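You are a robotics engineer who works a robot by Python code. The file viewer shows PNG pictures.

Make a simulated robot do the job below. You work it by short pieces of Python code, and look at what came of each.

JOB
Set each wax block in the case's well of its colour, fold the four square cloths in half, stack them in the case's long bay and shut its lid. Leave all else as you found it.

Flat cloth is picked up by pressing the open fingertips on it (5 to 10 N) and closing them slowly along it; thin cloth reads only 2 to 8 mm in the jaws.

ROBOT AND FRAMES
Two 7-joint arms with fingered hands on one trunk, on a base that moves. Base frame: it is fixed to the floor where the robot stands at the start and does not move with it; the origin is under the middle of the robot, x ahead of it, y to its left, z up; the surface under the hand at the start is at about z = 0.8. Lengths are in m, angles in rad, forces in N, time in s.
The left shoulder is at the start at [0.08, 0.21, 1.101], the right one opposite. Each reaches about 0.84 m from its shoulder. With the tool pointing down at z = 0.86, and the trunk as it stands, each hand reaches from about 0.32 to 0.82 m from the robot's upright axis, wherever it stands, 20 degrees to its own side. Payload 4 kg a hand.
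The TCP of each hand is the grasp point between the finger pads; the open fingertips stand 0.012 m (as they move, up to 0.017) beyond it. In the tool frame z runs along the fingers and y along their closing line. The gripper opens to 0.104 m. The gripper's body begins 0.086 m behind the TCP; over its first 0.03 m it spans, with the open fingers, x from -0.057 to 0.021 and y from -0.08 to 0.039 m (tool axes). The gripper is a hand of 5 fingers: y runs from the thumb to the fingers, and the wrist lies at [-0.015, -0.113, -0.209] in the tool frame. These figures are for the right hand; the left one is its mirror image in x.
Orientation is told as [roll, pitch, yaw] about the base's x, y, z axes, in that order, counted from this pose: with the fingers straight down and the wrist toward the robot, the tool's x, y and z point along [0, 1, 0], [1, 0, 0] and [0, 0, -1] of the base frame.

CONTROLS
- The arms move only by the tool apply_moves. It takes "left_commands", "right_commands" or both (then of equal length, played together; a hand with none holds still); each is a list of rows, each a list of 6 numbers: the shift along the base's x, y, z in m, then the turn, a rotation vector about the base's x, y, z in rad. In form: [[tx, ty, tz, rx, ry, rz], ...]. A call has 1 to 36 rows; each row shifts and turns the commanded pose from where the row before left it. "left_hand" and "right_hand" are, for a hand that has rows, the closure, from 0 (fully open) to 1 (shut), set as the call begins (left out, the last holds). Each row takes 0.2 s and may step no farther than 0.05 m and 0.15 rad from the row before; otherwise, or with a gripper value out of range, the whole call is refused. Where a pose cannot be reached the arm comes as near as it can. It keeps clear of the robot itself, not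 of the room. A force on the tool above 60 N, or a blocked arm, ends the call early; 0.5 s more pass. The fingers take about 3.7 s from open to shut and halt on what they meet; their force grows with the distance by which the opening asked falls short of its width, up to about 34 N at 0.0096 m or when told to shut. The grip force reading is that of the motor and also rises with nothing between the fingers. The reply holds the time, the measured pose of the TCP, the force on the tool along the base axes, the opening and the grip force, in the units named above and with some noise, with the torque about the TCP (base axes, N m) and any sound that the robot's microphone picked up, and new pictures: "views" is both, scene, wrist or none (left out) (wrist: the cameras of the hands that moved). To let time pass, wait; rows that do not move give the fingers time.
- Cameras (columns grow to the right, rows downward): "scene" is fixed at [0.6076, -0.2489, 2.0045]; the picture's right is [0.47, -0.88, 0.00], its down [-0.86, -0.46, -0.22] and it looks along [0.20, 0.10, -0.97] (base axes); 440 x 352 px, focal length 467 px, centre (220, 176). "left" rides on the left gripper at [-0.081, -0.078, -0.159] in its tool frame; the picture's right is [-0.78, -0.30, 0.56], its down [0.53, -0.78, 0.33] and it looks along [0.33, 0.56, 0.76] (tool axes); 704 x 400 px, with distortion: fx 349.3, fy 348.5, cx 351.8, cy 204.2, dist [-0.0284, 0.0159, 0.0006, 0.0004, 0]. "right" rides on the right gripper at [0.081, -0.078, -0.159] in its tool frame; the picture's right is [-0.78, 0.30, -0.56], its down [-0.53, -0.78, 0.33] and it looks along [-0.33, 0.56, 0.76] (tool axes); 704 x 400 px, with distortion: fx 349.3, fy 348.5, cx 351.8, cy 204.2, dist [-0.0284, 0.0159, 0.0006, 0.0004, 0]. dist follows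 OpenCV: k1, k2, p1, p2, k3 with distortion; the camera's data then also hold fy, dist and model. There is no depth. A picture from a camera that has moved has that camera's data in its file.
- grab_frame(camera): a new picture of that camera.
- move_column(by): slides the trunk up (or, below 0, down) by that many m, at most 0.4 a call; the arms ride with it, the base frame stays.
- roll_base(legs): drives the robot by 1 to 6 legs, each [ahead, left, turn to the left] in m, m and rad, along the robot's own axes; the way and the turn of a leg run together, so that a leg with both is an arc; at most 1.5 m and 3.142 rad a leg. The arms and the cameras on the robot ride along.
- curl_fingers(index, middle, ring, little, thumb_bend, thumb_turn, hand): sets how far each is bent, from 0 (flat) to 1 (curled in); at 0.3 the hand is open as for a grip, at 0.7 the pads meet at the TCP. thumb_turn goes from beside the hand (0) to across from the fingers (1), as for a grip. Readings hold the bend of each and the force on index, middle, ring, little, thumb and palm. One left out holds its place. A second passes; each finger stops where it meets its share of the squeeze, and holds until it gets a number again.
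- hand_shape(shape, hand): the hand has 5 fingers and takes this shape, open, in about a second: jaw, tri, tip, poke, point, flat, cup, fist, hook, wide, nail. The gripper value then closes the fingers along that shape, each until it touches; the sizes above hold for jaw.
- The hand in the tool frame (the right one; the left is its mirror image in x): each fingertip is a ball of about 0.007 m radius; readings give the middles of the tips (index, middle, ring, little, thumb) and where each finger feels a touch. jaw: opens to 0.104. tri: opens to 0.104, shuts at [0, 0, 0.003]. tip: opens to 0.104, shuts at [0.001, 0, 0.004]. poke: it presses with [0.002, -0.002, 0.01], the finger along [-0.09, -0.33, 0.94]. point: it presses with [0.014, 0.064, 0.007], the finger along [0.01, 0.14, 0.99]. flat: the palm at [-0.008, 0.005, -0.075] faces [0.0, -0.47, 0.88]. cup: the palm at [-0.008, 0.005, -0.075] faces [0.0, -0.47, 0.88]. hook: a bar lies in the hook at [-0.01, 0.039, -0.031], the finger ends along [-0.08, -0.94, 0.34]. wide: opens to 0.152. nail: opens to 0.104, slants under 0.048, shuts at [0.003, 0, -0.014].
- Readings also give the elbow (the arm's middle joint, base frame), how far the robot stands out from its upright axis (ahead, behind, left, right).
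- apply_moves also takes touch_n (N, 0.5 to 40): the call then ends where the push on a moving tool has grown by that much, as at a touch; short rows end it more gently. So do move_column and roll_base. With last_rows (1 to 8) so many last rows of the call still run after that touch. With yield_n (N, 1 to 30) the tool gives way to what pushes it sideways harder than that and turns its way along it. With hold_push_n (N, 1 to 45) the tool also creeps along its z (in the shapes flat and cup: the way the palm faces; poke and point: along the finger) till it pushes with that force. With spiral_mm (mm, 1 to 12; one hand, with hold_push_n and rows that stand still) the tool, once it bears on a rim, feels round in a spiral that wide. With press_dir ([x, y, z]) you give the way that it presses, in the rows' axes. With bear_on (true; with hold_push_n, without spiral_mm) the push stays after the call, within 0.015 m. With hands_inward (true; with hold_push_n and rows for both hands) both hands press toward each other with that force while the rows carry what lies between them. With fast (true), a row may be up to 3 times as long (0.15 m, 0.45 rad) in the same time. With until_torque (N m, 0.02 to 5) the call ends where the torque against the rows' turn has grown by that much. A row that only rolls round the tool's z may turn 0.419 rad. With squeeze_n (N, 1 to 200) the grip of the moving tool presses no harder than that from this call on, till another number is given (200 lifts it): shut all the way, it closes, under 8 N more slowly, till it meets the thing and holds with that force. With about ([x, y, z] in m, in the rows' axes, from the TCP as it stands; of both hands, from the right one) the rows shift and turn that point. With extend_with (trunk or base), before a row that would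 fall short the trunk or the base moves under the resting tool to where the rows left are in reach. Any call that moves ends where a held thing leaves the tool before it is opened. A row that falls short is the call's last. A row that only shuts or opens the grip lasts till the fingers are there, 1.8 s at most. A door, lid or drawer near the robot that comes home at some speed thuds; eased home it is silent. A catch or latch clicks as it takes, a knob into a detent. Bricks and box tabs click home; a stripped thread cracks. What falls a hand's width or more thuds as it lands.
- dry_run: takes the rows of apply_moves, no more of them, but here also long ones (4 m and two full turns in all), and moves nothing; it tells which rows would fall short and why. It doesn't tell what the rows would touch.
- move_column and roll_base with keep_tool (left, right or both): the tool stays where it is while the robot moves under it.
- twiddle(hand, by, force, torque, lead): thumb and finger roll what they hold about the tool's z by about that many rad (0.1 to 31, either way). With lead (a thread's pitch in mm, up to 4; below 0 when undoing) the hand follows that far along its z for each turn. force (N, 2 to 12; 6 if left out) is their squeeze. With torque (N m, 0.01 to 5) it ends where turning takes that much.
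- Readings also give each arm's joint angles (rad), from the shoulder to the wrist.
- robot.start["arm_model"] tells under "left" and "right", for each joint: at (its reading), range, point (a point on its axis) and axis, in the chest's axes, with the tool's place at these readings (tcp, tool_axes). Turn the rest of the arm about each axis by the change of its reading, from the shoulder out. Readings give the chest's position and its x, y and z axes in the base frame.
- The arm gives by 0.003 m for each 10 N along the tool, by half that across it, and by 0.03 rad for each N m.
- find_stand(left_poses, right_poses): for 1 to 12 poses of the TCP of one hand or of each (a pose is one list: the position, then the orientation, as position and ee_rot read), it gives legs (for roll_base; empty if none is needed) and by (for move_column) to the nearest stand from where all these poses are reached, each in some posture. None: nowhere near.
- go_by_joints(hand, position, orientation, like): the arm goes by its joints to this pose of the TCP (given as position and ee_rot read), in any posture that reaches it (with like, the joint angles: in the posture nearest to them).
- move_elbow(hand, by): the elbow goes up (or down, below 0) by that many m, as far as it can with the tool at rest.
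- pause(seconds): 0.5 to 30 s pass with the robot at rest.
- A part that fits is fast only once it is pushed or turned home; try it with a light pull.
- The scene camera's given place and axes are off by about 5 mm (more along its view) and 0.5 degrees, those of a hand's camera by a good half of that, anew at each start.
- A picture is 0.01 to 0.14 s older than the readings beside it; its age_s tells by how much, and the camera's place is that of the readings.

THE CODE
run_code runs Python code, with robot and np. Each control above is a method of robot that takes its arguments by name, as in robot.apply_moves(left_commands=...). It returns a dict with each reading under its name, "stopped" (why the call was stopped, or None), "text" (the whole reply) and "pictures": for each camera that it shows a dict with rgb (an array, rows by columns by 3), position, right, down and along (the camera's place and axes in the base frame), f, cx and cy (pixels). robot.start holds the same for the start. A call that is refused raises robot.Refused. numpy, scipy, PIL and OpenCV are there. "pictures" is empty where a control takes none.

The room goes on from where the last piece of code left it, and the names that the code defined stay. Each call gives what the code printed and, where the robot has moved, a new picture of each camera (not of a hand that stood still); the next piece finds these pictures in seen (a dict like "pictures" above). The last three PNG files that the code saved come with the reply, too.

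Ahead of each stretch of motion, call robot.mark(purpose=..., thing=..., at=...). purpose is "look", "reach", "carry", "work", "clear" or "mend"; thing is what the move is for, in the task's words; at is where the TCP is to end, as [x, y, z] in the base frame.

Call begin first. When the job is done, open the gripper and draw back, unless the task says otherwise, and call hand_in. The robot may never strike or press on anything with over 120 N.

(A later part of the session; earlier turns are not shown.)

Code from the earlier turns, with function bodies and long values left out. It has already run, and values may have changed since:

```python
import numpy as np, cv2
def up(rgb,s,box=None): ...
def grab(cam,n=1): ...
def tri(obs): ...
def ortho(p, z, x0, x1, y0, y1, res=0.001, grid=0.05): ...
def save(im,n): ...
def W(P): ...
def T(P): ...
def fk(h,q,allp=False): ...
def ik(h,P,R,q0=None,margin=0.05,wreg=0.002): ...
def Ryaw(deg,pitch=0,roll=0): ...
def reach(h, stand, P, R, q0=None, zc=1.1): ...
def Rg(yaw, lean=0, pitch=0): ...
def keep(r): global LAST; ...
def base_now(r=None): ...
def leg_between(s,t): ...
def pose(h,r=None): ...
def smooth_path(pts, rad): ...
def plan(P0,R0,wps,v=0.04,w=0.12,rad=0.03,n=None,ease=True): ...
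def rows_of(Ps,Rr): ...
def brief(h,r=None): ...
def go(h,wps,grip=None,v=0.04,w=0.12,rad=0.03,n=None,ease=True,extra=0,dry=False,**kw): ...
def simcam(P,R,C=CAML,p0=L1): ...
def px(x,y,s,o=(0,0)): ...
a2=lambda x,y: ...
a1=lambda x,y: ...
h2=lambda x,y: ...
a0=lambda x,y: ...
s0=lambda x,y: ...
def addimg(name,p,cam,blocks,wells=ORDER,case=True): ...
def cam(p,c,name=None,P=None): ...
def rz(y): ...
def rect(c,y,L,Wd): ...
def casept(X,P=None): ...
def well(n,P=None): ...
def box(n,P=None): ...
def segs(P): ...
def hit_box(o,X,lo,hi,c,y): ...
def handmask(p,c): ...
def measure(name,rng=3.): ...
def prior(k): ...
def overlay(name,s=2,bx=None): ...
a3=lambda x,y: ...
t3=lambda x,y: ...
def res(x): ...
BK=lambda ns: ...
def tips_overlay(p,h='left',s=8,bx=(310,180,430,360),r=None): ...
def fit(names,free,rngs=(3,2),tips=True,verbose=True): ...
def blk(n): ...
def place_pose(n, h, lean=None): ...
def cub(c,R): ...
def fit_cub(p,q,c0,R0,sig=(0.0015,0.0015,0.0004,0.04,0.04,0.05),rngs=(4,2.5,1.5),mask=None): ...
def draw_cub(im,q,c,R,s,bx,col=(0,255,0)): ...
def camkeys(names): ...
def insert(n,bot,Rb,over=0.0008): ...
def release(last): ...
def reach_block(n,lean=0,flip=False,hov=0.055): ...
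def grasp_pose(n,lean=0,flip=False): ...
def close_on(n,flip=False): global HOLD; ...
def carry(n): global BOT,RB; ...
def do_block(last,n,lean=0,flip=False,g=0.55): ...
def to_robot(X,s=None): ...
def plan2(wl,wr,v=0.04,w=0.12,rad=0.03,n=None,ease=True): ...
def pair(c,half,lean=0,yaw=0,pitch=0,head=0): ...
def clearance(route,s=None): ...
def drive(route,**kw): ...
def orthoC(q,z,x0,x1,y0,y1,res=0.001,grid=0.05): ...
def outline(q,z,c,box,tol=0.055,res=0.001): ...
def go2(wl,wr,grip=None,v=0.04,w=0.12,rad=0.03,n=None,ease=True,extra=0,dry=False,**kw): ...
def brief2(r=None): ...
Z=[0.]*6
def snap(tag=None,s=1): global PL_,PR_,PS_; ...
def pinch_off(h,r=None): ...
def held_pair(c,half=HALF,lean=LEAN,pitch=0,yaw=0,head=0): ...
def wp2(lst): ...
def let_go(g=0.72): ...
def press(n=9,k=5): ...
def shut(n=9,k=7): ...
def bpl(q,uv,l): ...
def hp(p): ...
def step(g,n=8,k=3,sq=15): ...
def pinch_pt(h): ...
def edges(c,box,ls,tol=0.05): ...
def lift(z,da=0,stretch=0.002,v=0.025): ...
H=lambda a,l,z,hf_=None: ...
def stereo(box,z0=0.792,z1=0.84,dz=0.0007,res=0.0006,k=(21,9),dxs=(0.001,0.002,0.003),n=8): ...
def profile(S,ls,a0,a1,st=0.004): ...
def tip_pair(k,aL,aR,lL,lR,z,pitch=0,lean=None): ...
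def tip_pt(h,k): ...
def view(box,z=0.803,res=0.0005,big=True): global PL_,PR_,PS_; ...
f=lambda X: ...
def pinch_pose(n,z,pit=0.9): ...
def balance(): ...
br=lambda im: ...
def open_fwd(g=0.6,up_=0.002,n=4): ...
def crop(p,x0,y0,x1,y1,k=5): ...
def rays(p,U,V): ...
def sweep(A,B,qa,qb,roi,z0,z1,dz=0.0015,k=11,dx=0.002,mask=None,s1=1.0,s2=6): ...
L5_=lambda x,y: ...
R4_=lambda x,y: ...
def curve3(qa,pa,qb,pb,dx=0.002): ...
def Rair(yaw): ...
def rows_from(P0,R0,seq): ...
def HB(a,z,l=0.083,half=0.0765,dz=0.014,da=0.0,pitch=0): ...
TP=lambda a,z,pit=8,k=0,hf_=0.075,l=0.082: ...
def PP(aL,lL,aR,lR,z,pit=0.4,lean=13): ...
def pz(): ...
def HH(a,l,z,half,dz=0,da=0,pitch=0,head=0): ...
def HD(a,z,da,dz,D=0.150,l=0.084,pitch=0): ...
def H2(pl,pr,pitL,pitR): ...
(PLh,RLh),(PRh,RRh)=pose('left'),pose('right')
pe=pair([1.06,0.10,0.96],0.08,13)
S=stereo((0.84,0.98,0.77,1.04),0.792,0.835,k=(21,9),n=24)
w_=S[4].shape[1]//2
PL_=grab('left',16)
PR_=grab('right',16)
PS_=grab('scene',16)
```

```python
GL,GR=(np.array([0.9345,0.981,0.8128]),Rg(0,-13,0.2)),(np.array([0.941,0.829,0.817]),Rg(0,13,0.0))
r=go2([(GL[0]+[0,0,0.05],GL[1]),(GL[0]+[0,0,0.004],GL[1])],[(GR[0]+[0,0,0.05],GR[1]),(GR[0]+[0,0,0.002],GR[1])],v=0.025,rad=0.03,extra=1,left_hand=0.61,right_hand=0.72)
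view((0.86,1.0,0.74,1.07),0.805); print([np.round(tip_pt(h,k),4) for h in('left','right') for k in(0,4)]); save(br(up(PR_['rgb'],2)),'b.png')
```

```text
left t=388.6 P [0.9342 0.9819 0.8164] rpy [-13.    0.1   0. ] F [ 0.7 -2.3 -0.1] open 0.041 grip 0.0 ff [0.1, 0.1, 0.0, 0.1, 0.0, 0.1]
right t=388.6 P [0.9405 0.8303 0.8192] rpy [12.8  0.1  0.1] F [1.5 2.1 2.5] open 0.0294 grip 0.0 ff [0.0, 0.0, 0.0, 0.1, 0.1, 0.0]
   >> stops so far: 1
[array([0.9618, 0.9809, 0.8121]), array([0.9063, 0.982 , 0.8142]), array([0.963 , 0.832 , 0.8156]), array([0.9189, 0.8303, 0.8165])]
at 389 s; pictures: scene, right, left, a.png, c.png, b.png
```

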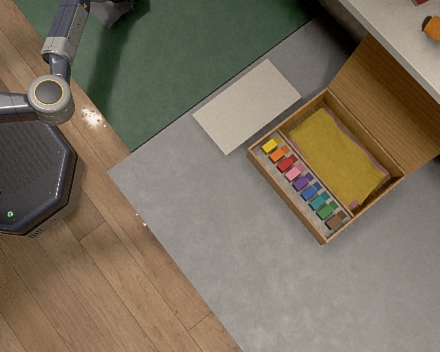

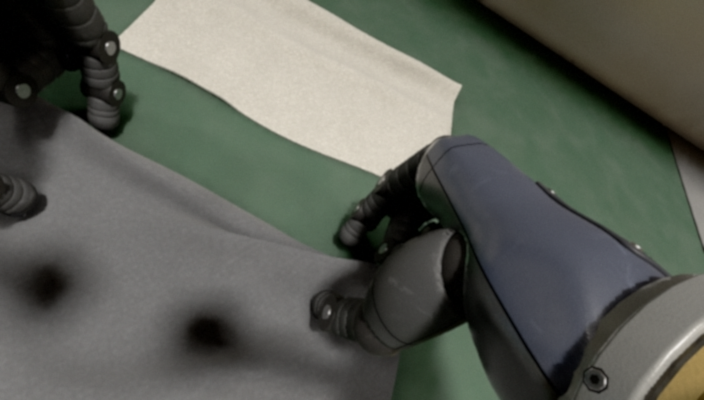

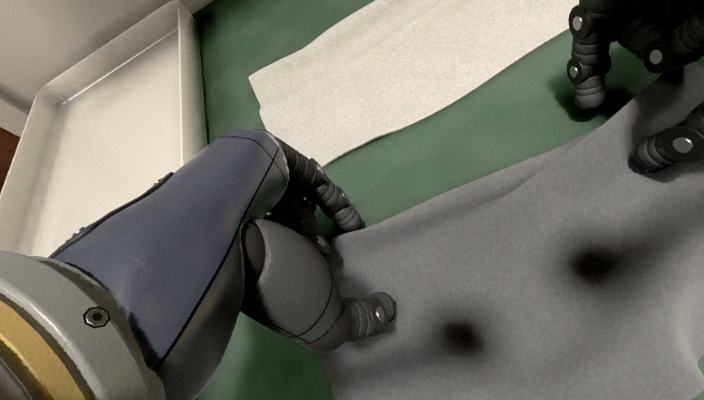

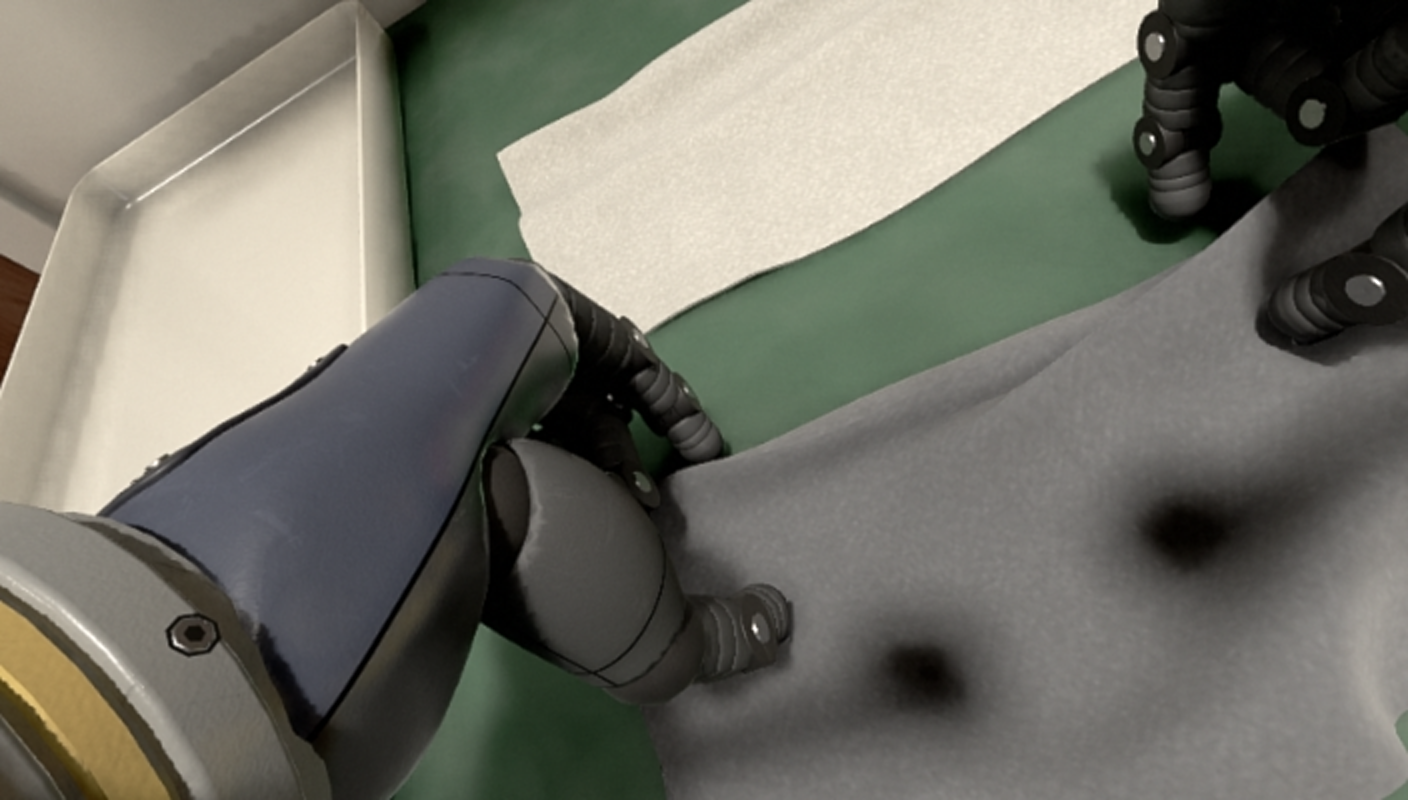

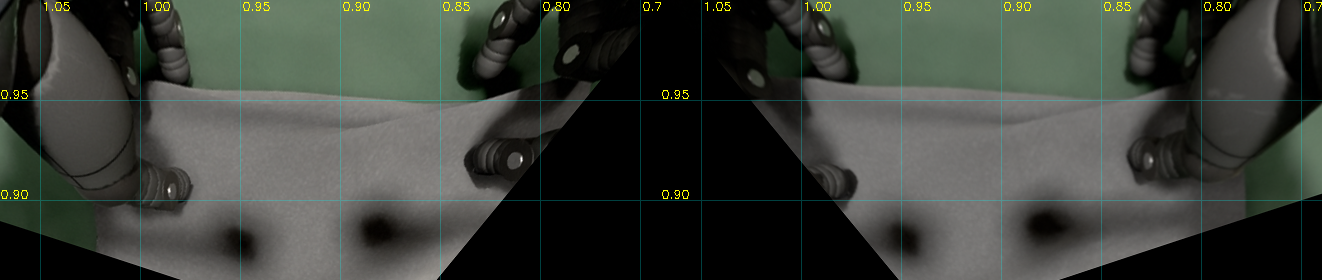

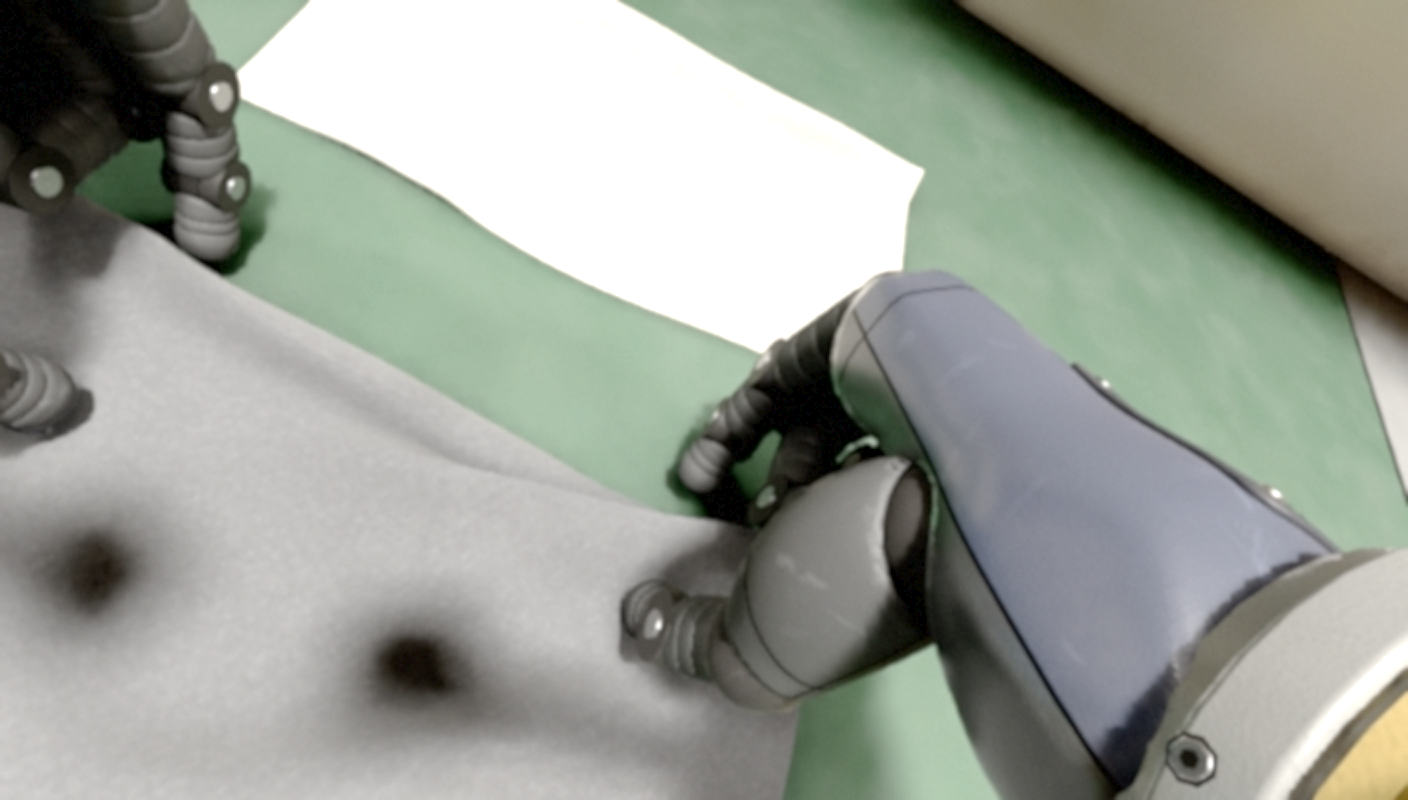

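```python
r=keep(robot.apply_moves(left_commands=[[0,0,-0.0038,0,0,0],Z],right_commands=[W(np.array([-0.002,0,-0.004])).tolist()+[0,0,0],Z])); brief2()
fw=W(np.array([0.0015,0,0])).tolist()+[0,0,0]
r=keep(robot.apply_moves(left_commands=[fw]*6+[Z]*3,right_commands=[Z]*9,left_hand=1.0,right_hand=1.0,squeeze_n=15)); brief2()
view((0.86,1.0,0.74,1.07),0.805); pz()
```

```text
left t=389.3 P [0.9342 0.9822 0.8134] rpy [-13.   0.   0.] F [ 0.9 -2.   0.3] open 0.041 grip 0.1 ff [0.1, 0.0, 0.1, 0.1, 0.1, 0.0]
right t=389.3 P [0.9387 0.8297 0.815 ] rpy [12.8  0.1  0.1] F [2.4 2.1 1.4] open 0.0294 grip 0.0 ff [0.1, 0.1, 0.0, 0.1, 0.0, 0.1]
   >> stops so far: 1
left t=391.5 P [0.9429 0.9817 0.8142] rpy [-13.    0.1   0. ] F [-0.8 -2.6  3.2] open 0.0 grip 14.7 ff [0.0, 0.1, 0.0, 0.0, 0.1, 0.1]
right t=391.5 P [0.9387 0.83   0.816 ] rpy [12.8  0.1  0.1] F [2.8 2.2 2.6] open 0.0 grip 15.2 ff [0.0, 0.1, 0.1, 0.0, 0.0, 0.1]
   >> stops so far: 1
at 392 s; pictures: scene, right, left, a.png, c.png, b.png
```

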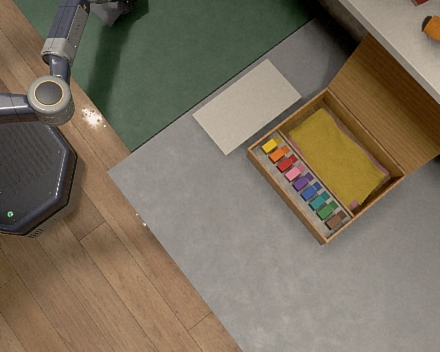

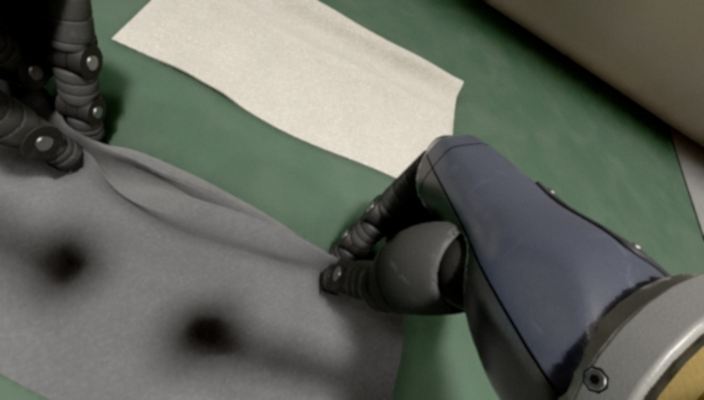

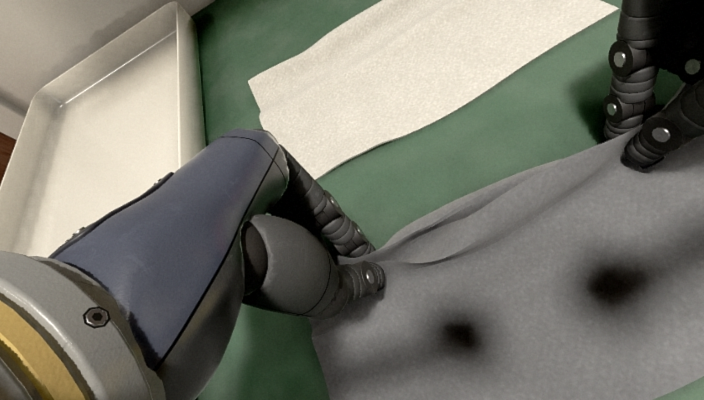

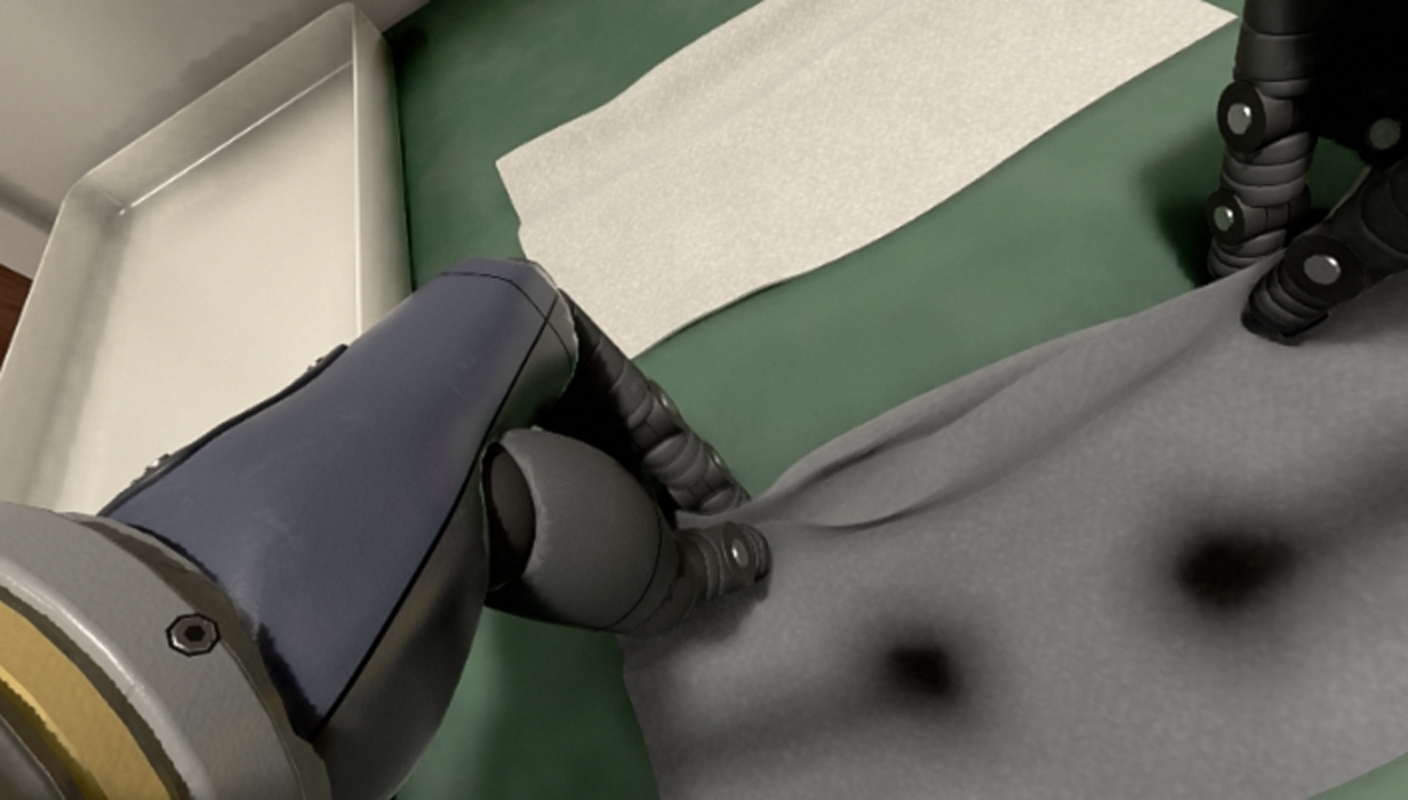

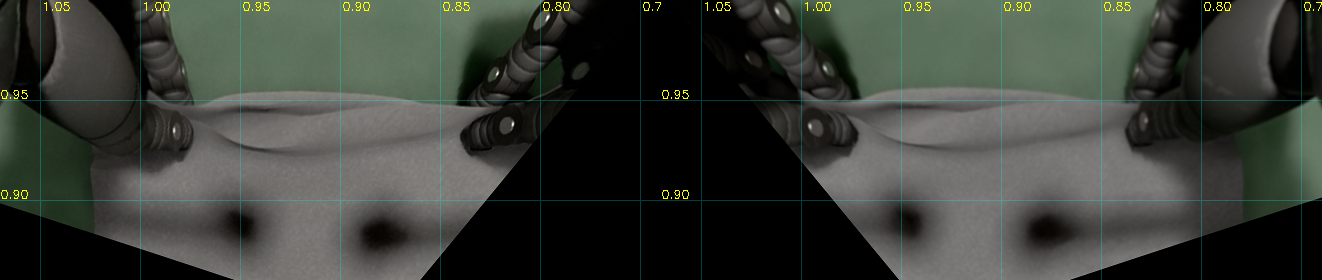

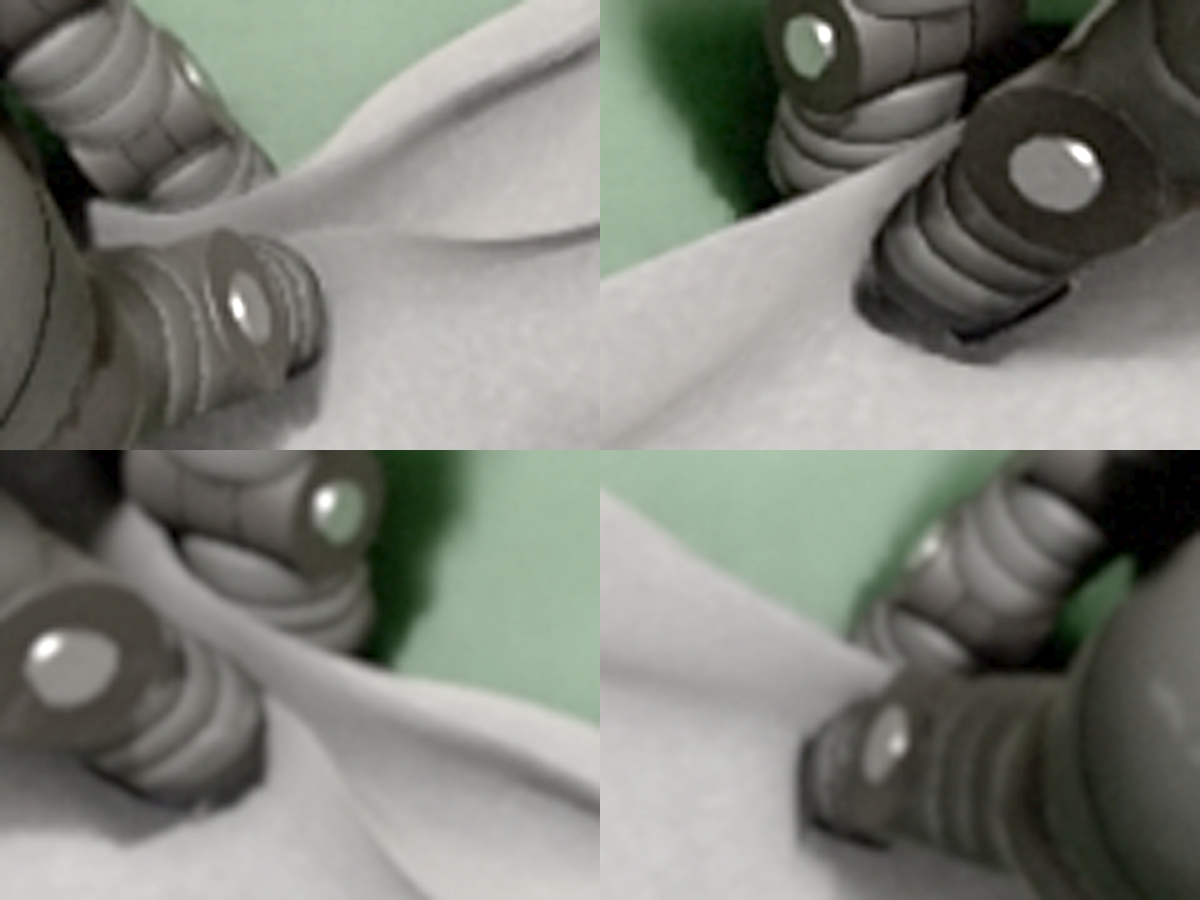

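```python
robot.mark(purpose="carry",thing="grey cloth",at=W(np.array([1.13,0.161,0.835])).tolist())
pl,pr=pinch_pt('left'),pinch_pt('right'); hfG=np.linalg.norm(pl-pr)/2; print(hfG,pl,pr); lc=(pl[1]+pr[1])/2
wl,wr=wp2([HH(0.935,lc,0.85,hfG,-0.002,0.003),HH(0.895,lc,0.91,hfG),HH(0.845,lc-0.005,0.96,hfG),HH(0.79,0.89,0.965,hfG)])
r=go2(wl,wr,v=0.018,rad=0.03,extra=1)
for i in range(3): grab('scene',6)
view((0.7,0.92,0.73,1.06),0.85); save(br(up(PR_['rgb'],2)),'b.png'); save(br(up(PL_['rgb'],2)),'a.png')
```

```text
0.07440890687945749 [0.94   0.9804 0.8107] [0.9388 0.8316 0.8116]
left t=395.0 P [0.7932 0.9665 0.9672] rpy [-12.9  -0.1   0.1] F [ 1.1 -1.1  0.5] open 0.0 grip 14.9 ff [0.0, 0.0, 0.1, 0.0, 0.1, 0.0]
right t=395.0 P [0.7902 0.8139 0.9687] rpy [13.2 -0.2  0. ] F [4.4 0.6 0. ] open 0.0 grip 15.0 ff [0.0, 0.0, 0.1, 0.1, 0.0, 0.0]
   >> stops so far: 1
at 396 s; pictures: scene, right, left, c.png, b.png, a.png
```

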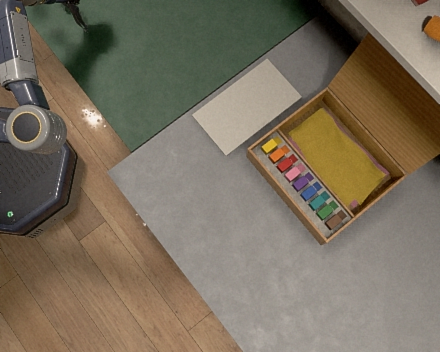

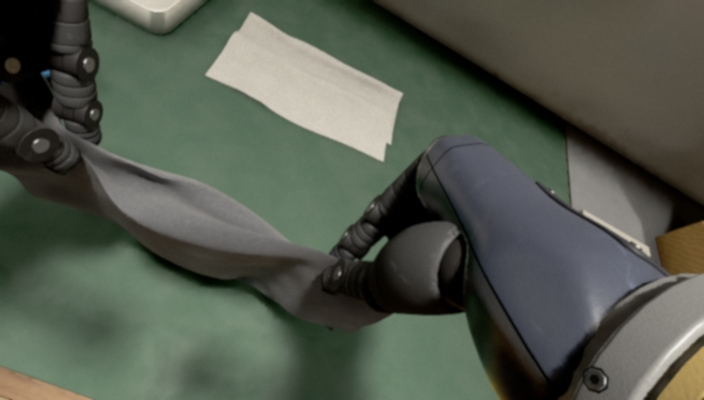

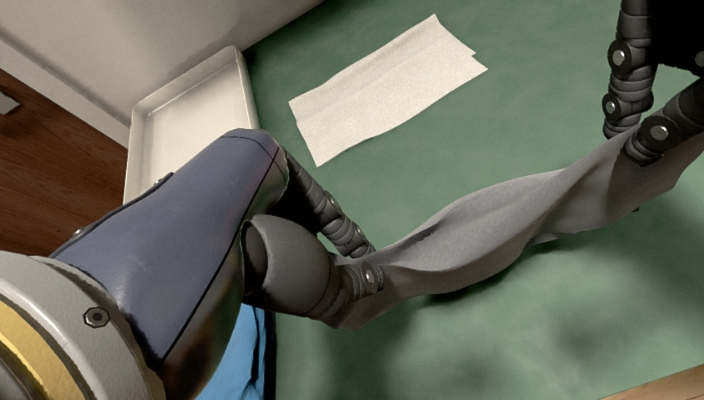

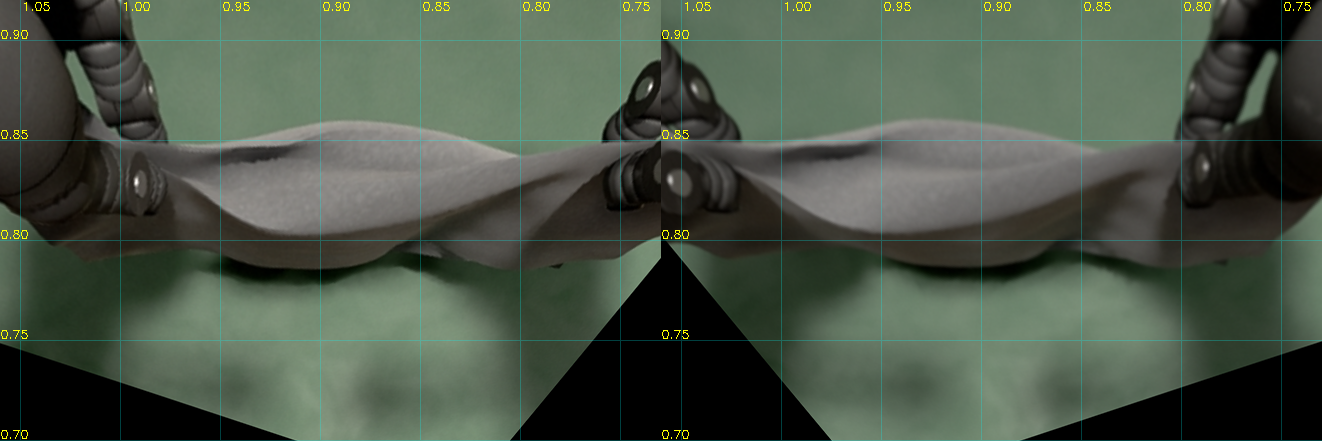

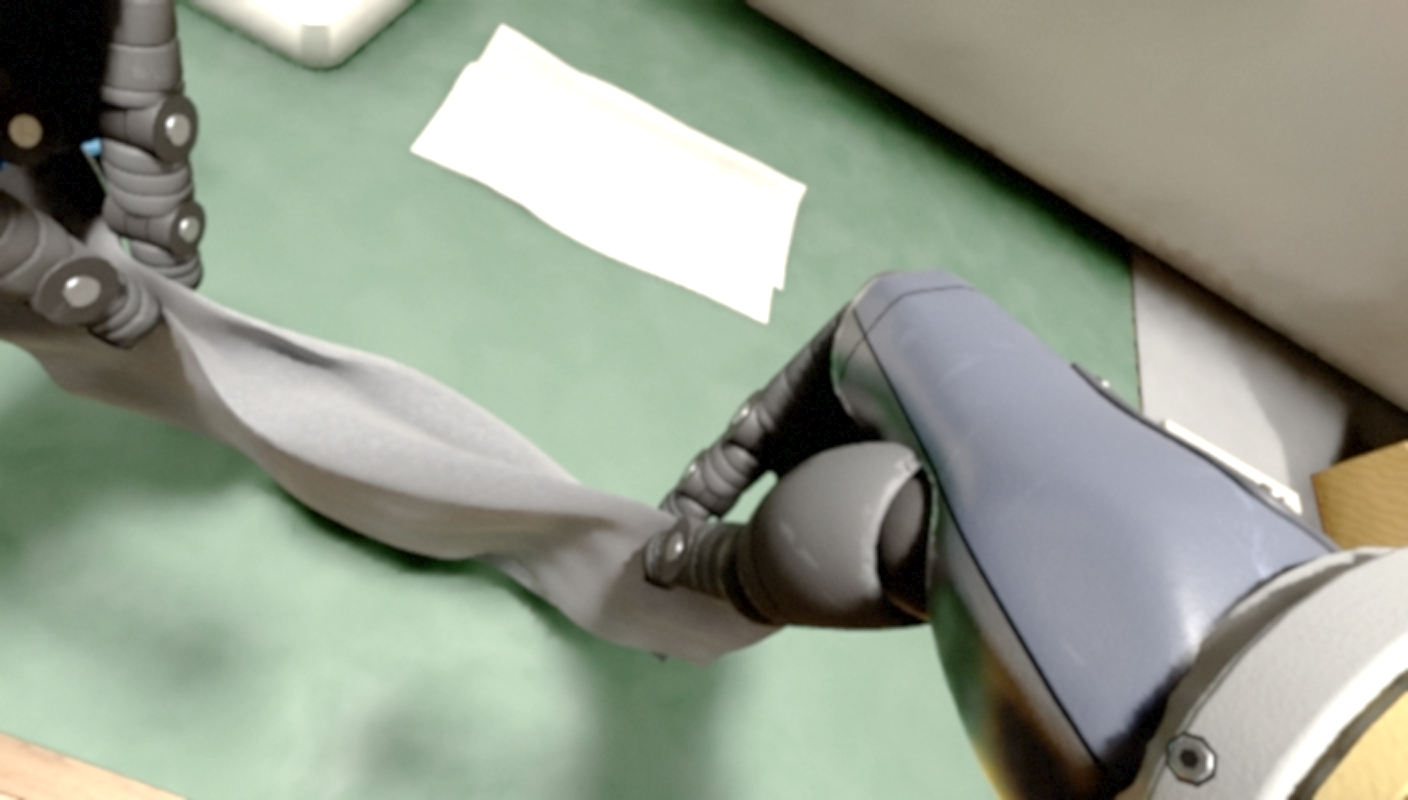

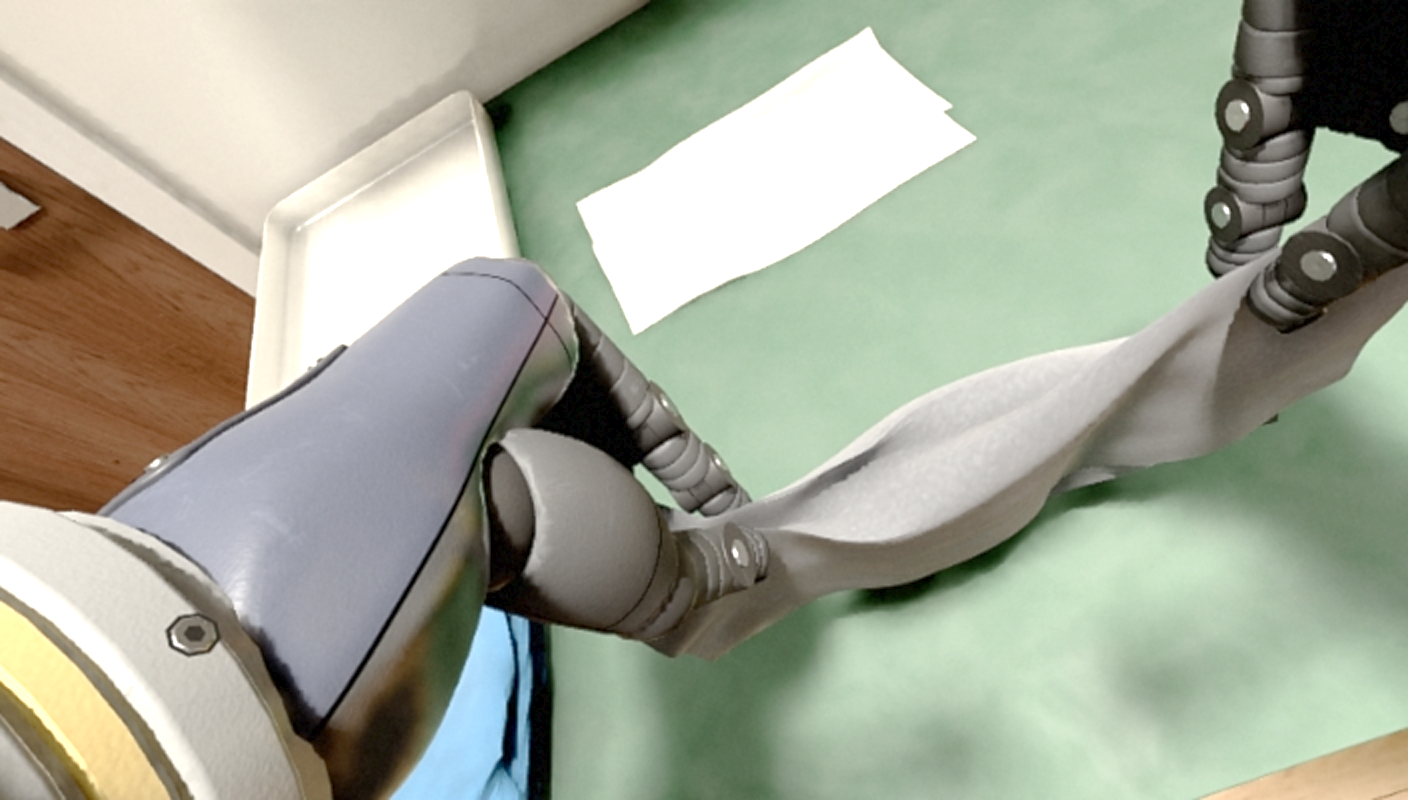

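```python
PL_=grab('left',12); PR_=grab('right',12); ql,qr=cam(PL_,'left'),cam(PR_,'right')
save(br(np.vstack([np.hstack([crop(PL_,310,280,410,350,7),crop(PL_,604,160,704,230,7)]),np.hstack([crop(PR_,0,150,100,220,7),crop(PR_,300,280,400,350,7)])])),'a.png')
pl,pr=pinch_pt('left'),pinch_pt('right')
for nm,a,b,p in [('R top',(672.5,188.5),(355,331),pr),('R under',(638,210),(332,329),pr),('L top',(337.5,328.5),(15,175),pl),('L under',(357.5,329),(33,195),pl)]:
    X,e=tri([(ql,a),(qr,b)]); print(nm,np.round(X,4),np.round(X-p,4),round(np.linalg.norm(X-p),4),e)
```

```text
R top [0.7866 0.7651 0.872 ] [-0.0037 -0.0504 -0.0923] 0.1052 [array([-2.1, -2.7]), array([-1.1,  2.7])]
R under [0.7908 0.7742 0.8372] [ 0.0005 -0.0413 -0.1271] 0.1337 [array([-1.1, -1.4]), array([-0.5,  1.4])]
L top [0.7849 1.0163 0.895 ] [-0.0049  0.052  -0.0682] 0.0859 [array([-0.7, -1.6]), array([-1.3,  1.7])]
L under [0.7801 1.0038 0.8884] [-0.0097  0.0395 -0.0748] 0.0851 [array([-0.5, -1.1]), array([-0.9,  1.2])]
at 396 s; pictures: a.png
```

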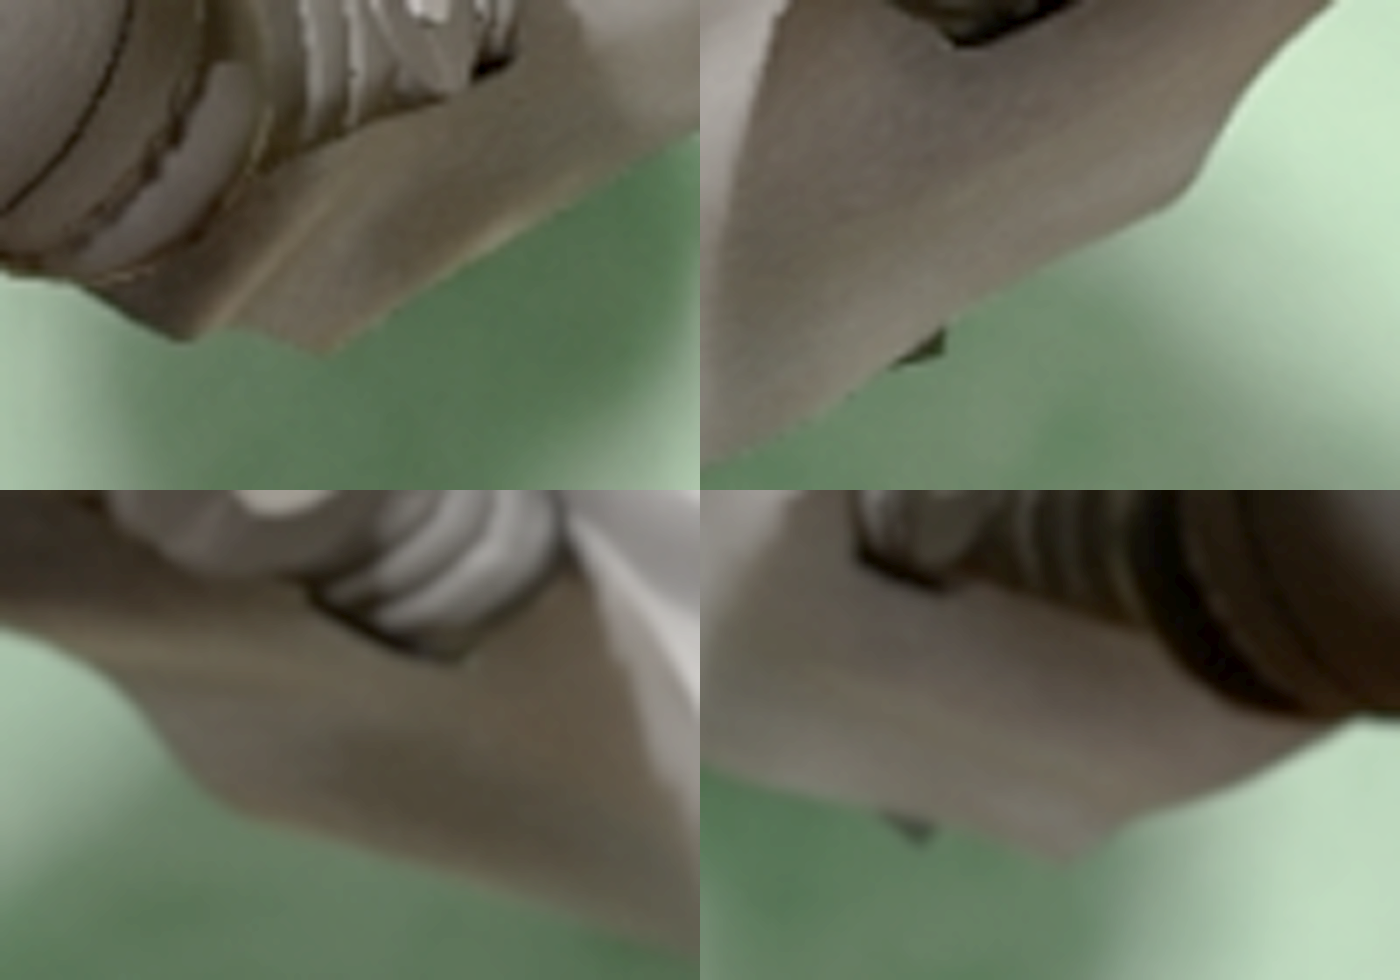

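```python
r=drive([(0.305,0.25,0),(0.358,0.105,0)]); brief2()
for i in range(2): grab('scene',6)
view((0.80,1.2,-0.09,0.25),0.84)
```

```text
clearance 0.056
t 400.8 base [0.3528 0.1213 0.4255] None
left t=400.8 P [0.8833 0.1887 0.9671] rpy [-12.9   0.1   1.1] F [ 1.5 -3.2  1.5] open 0.0 grip 14.7 ff [0.0, 0.1, 0.0, 0.0, 0.1, 0.0]
right t=400.8 P [0.8834 0.0367 0.9681] rpy [13.2  0.   1.1] F [1.8 1.6 2.1] open 0.0 grip 15.3 ff [0.0, 0.0, 0.1, 0.0, 0.1, 0.0]
   >> stops so far: 1
at 403 s; pictures: scene, right, left, a.png, c.png
```

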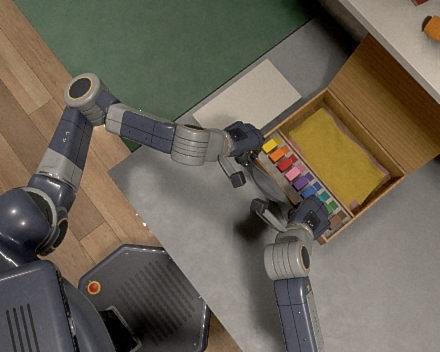

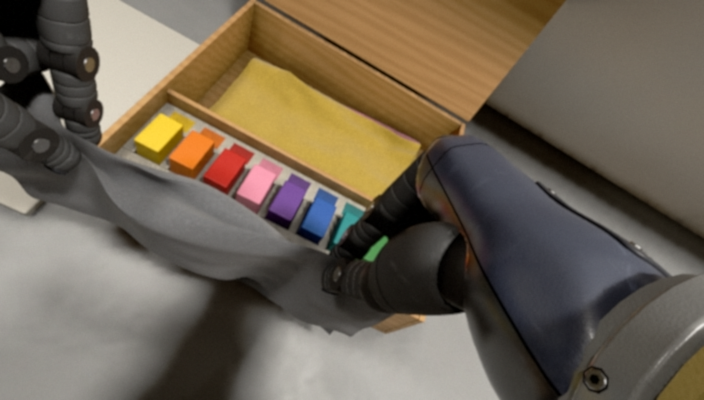

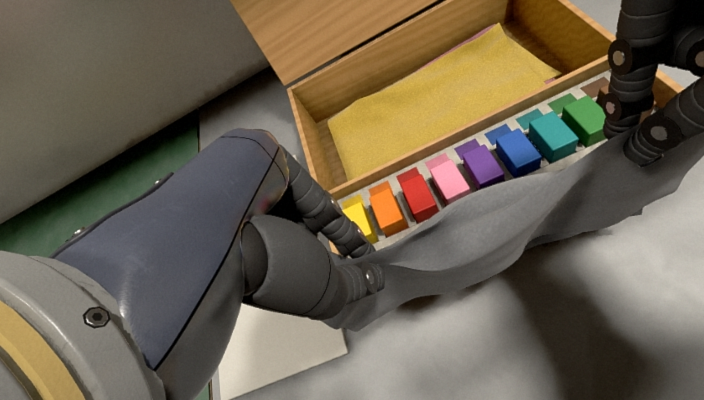

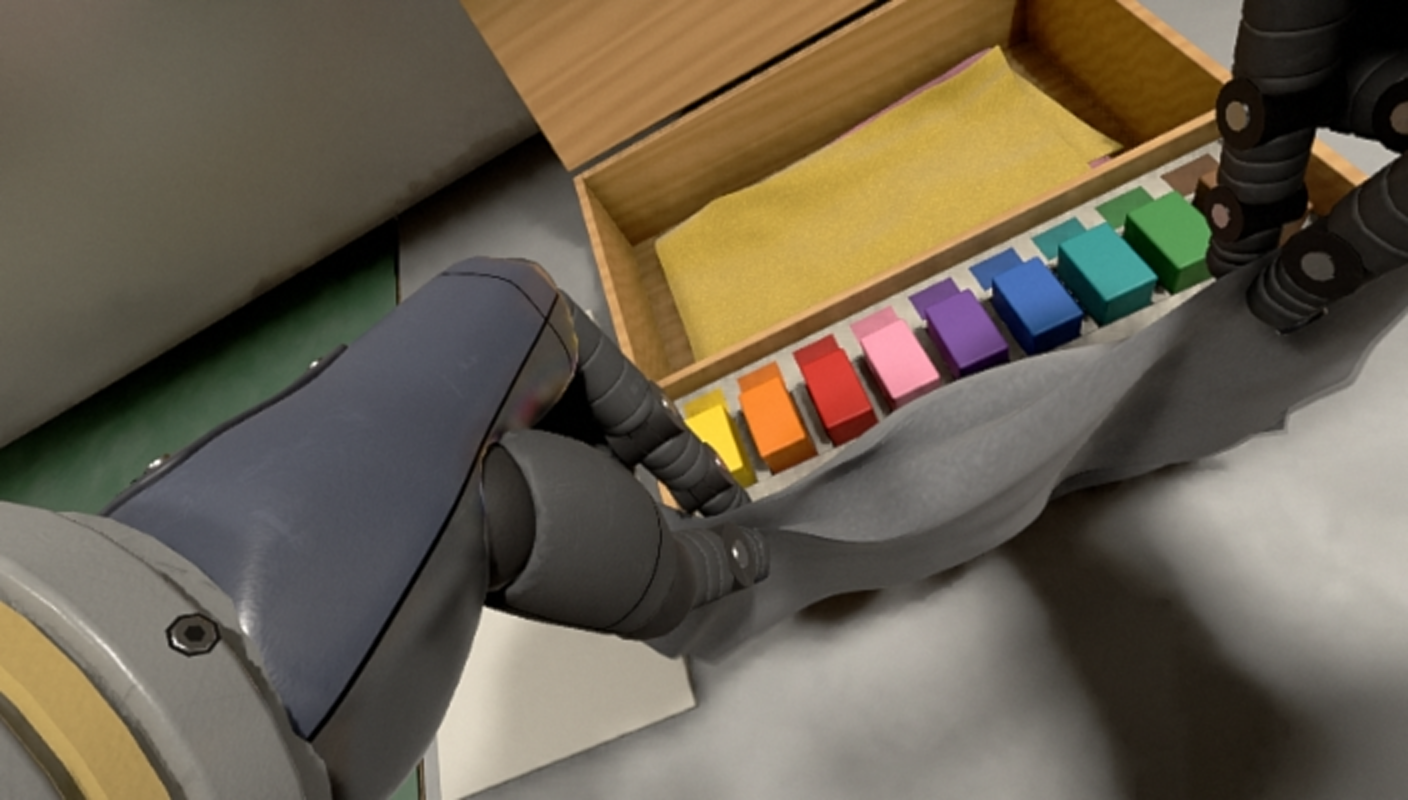

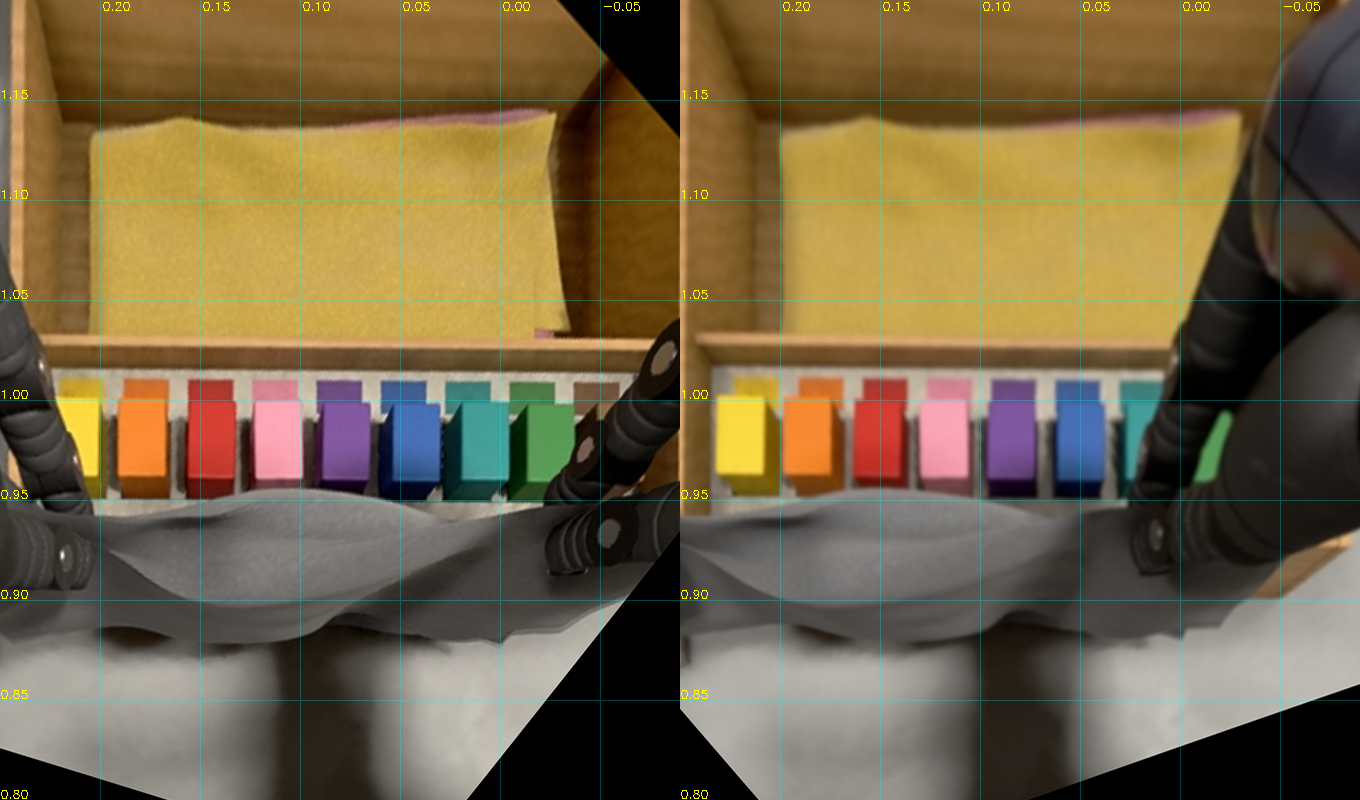

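```python
wl,wr=wp2([HD(0.888,0.932,-0.002,-0.013,0.152,0.082),HD(0.96,0.927,-0.008,-0.010,0.152,0.082),HD(1.04,0.917,-0.012,-0.008,0.152,0.082)])
r=go2(wl,wr,v=0.018,rad=0.015,extra=1)
view((0.92,1.2,-0.09,0.25),0.866); save(br(ortho(cam(PS_,'scene'),0.87,0.92,1.12,-0.09,0.25,0.0003)),'b.png')
```

```text
left t=405.8 P [1.0375 0.1606 0.9175] rpy [-13.2  -0.2   0.1] F [ 1.  -2.2  0.5] open 0.0 grip 15.0 ff [0.0, 0.0, 0.1, 0.0, 0.1, 0.1]
right t=405.8 P [1.0455 0.0057 0.9251] rpy [12.9 -0.1  0. ] F [-0.2  1.2  2.1] open 0.0 grip 14.8 ff [0.1, 0.1, 0.1, 0.1, 0.0, 0.0]
   >> stops so far: 1
at 406 s; pictures: scene, right, left, a.png, c.png, b.png
```

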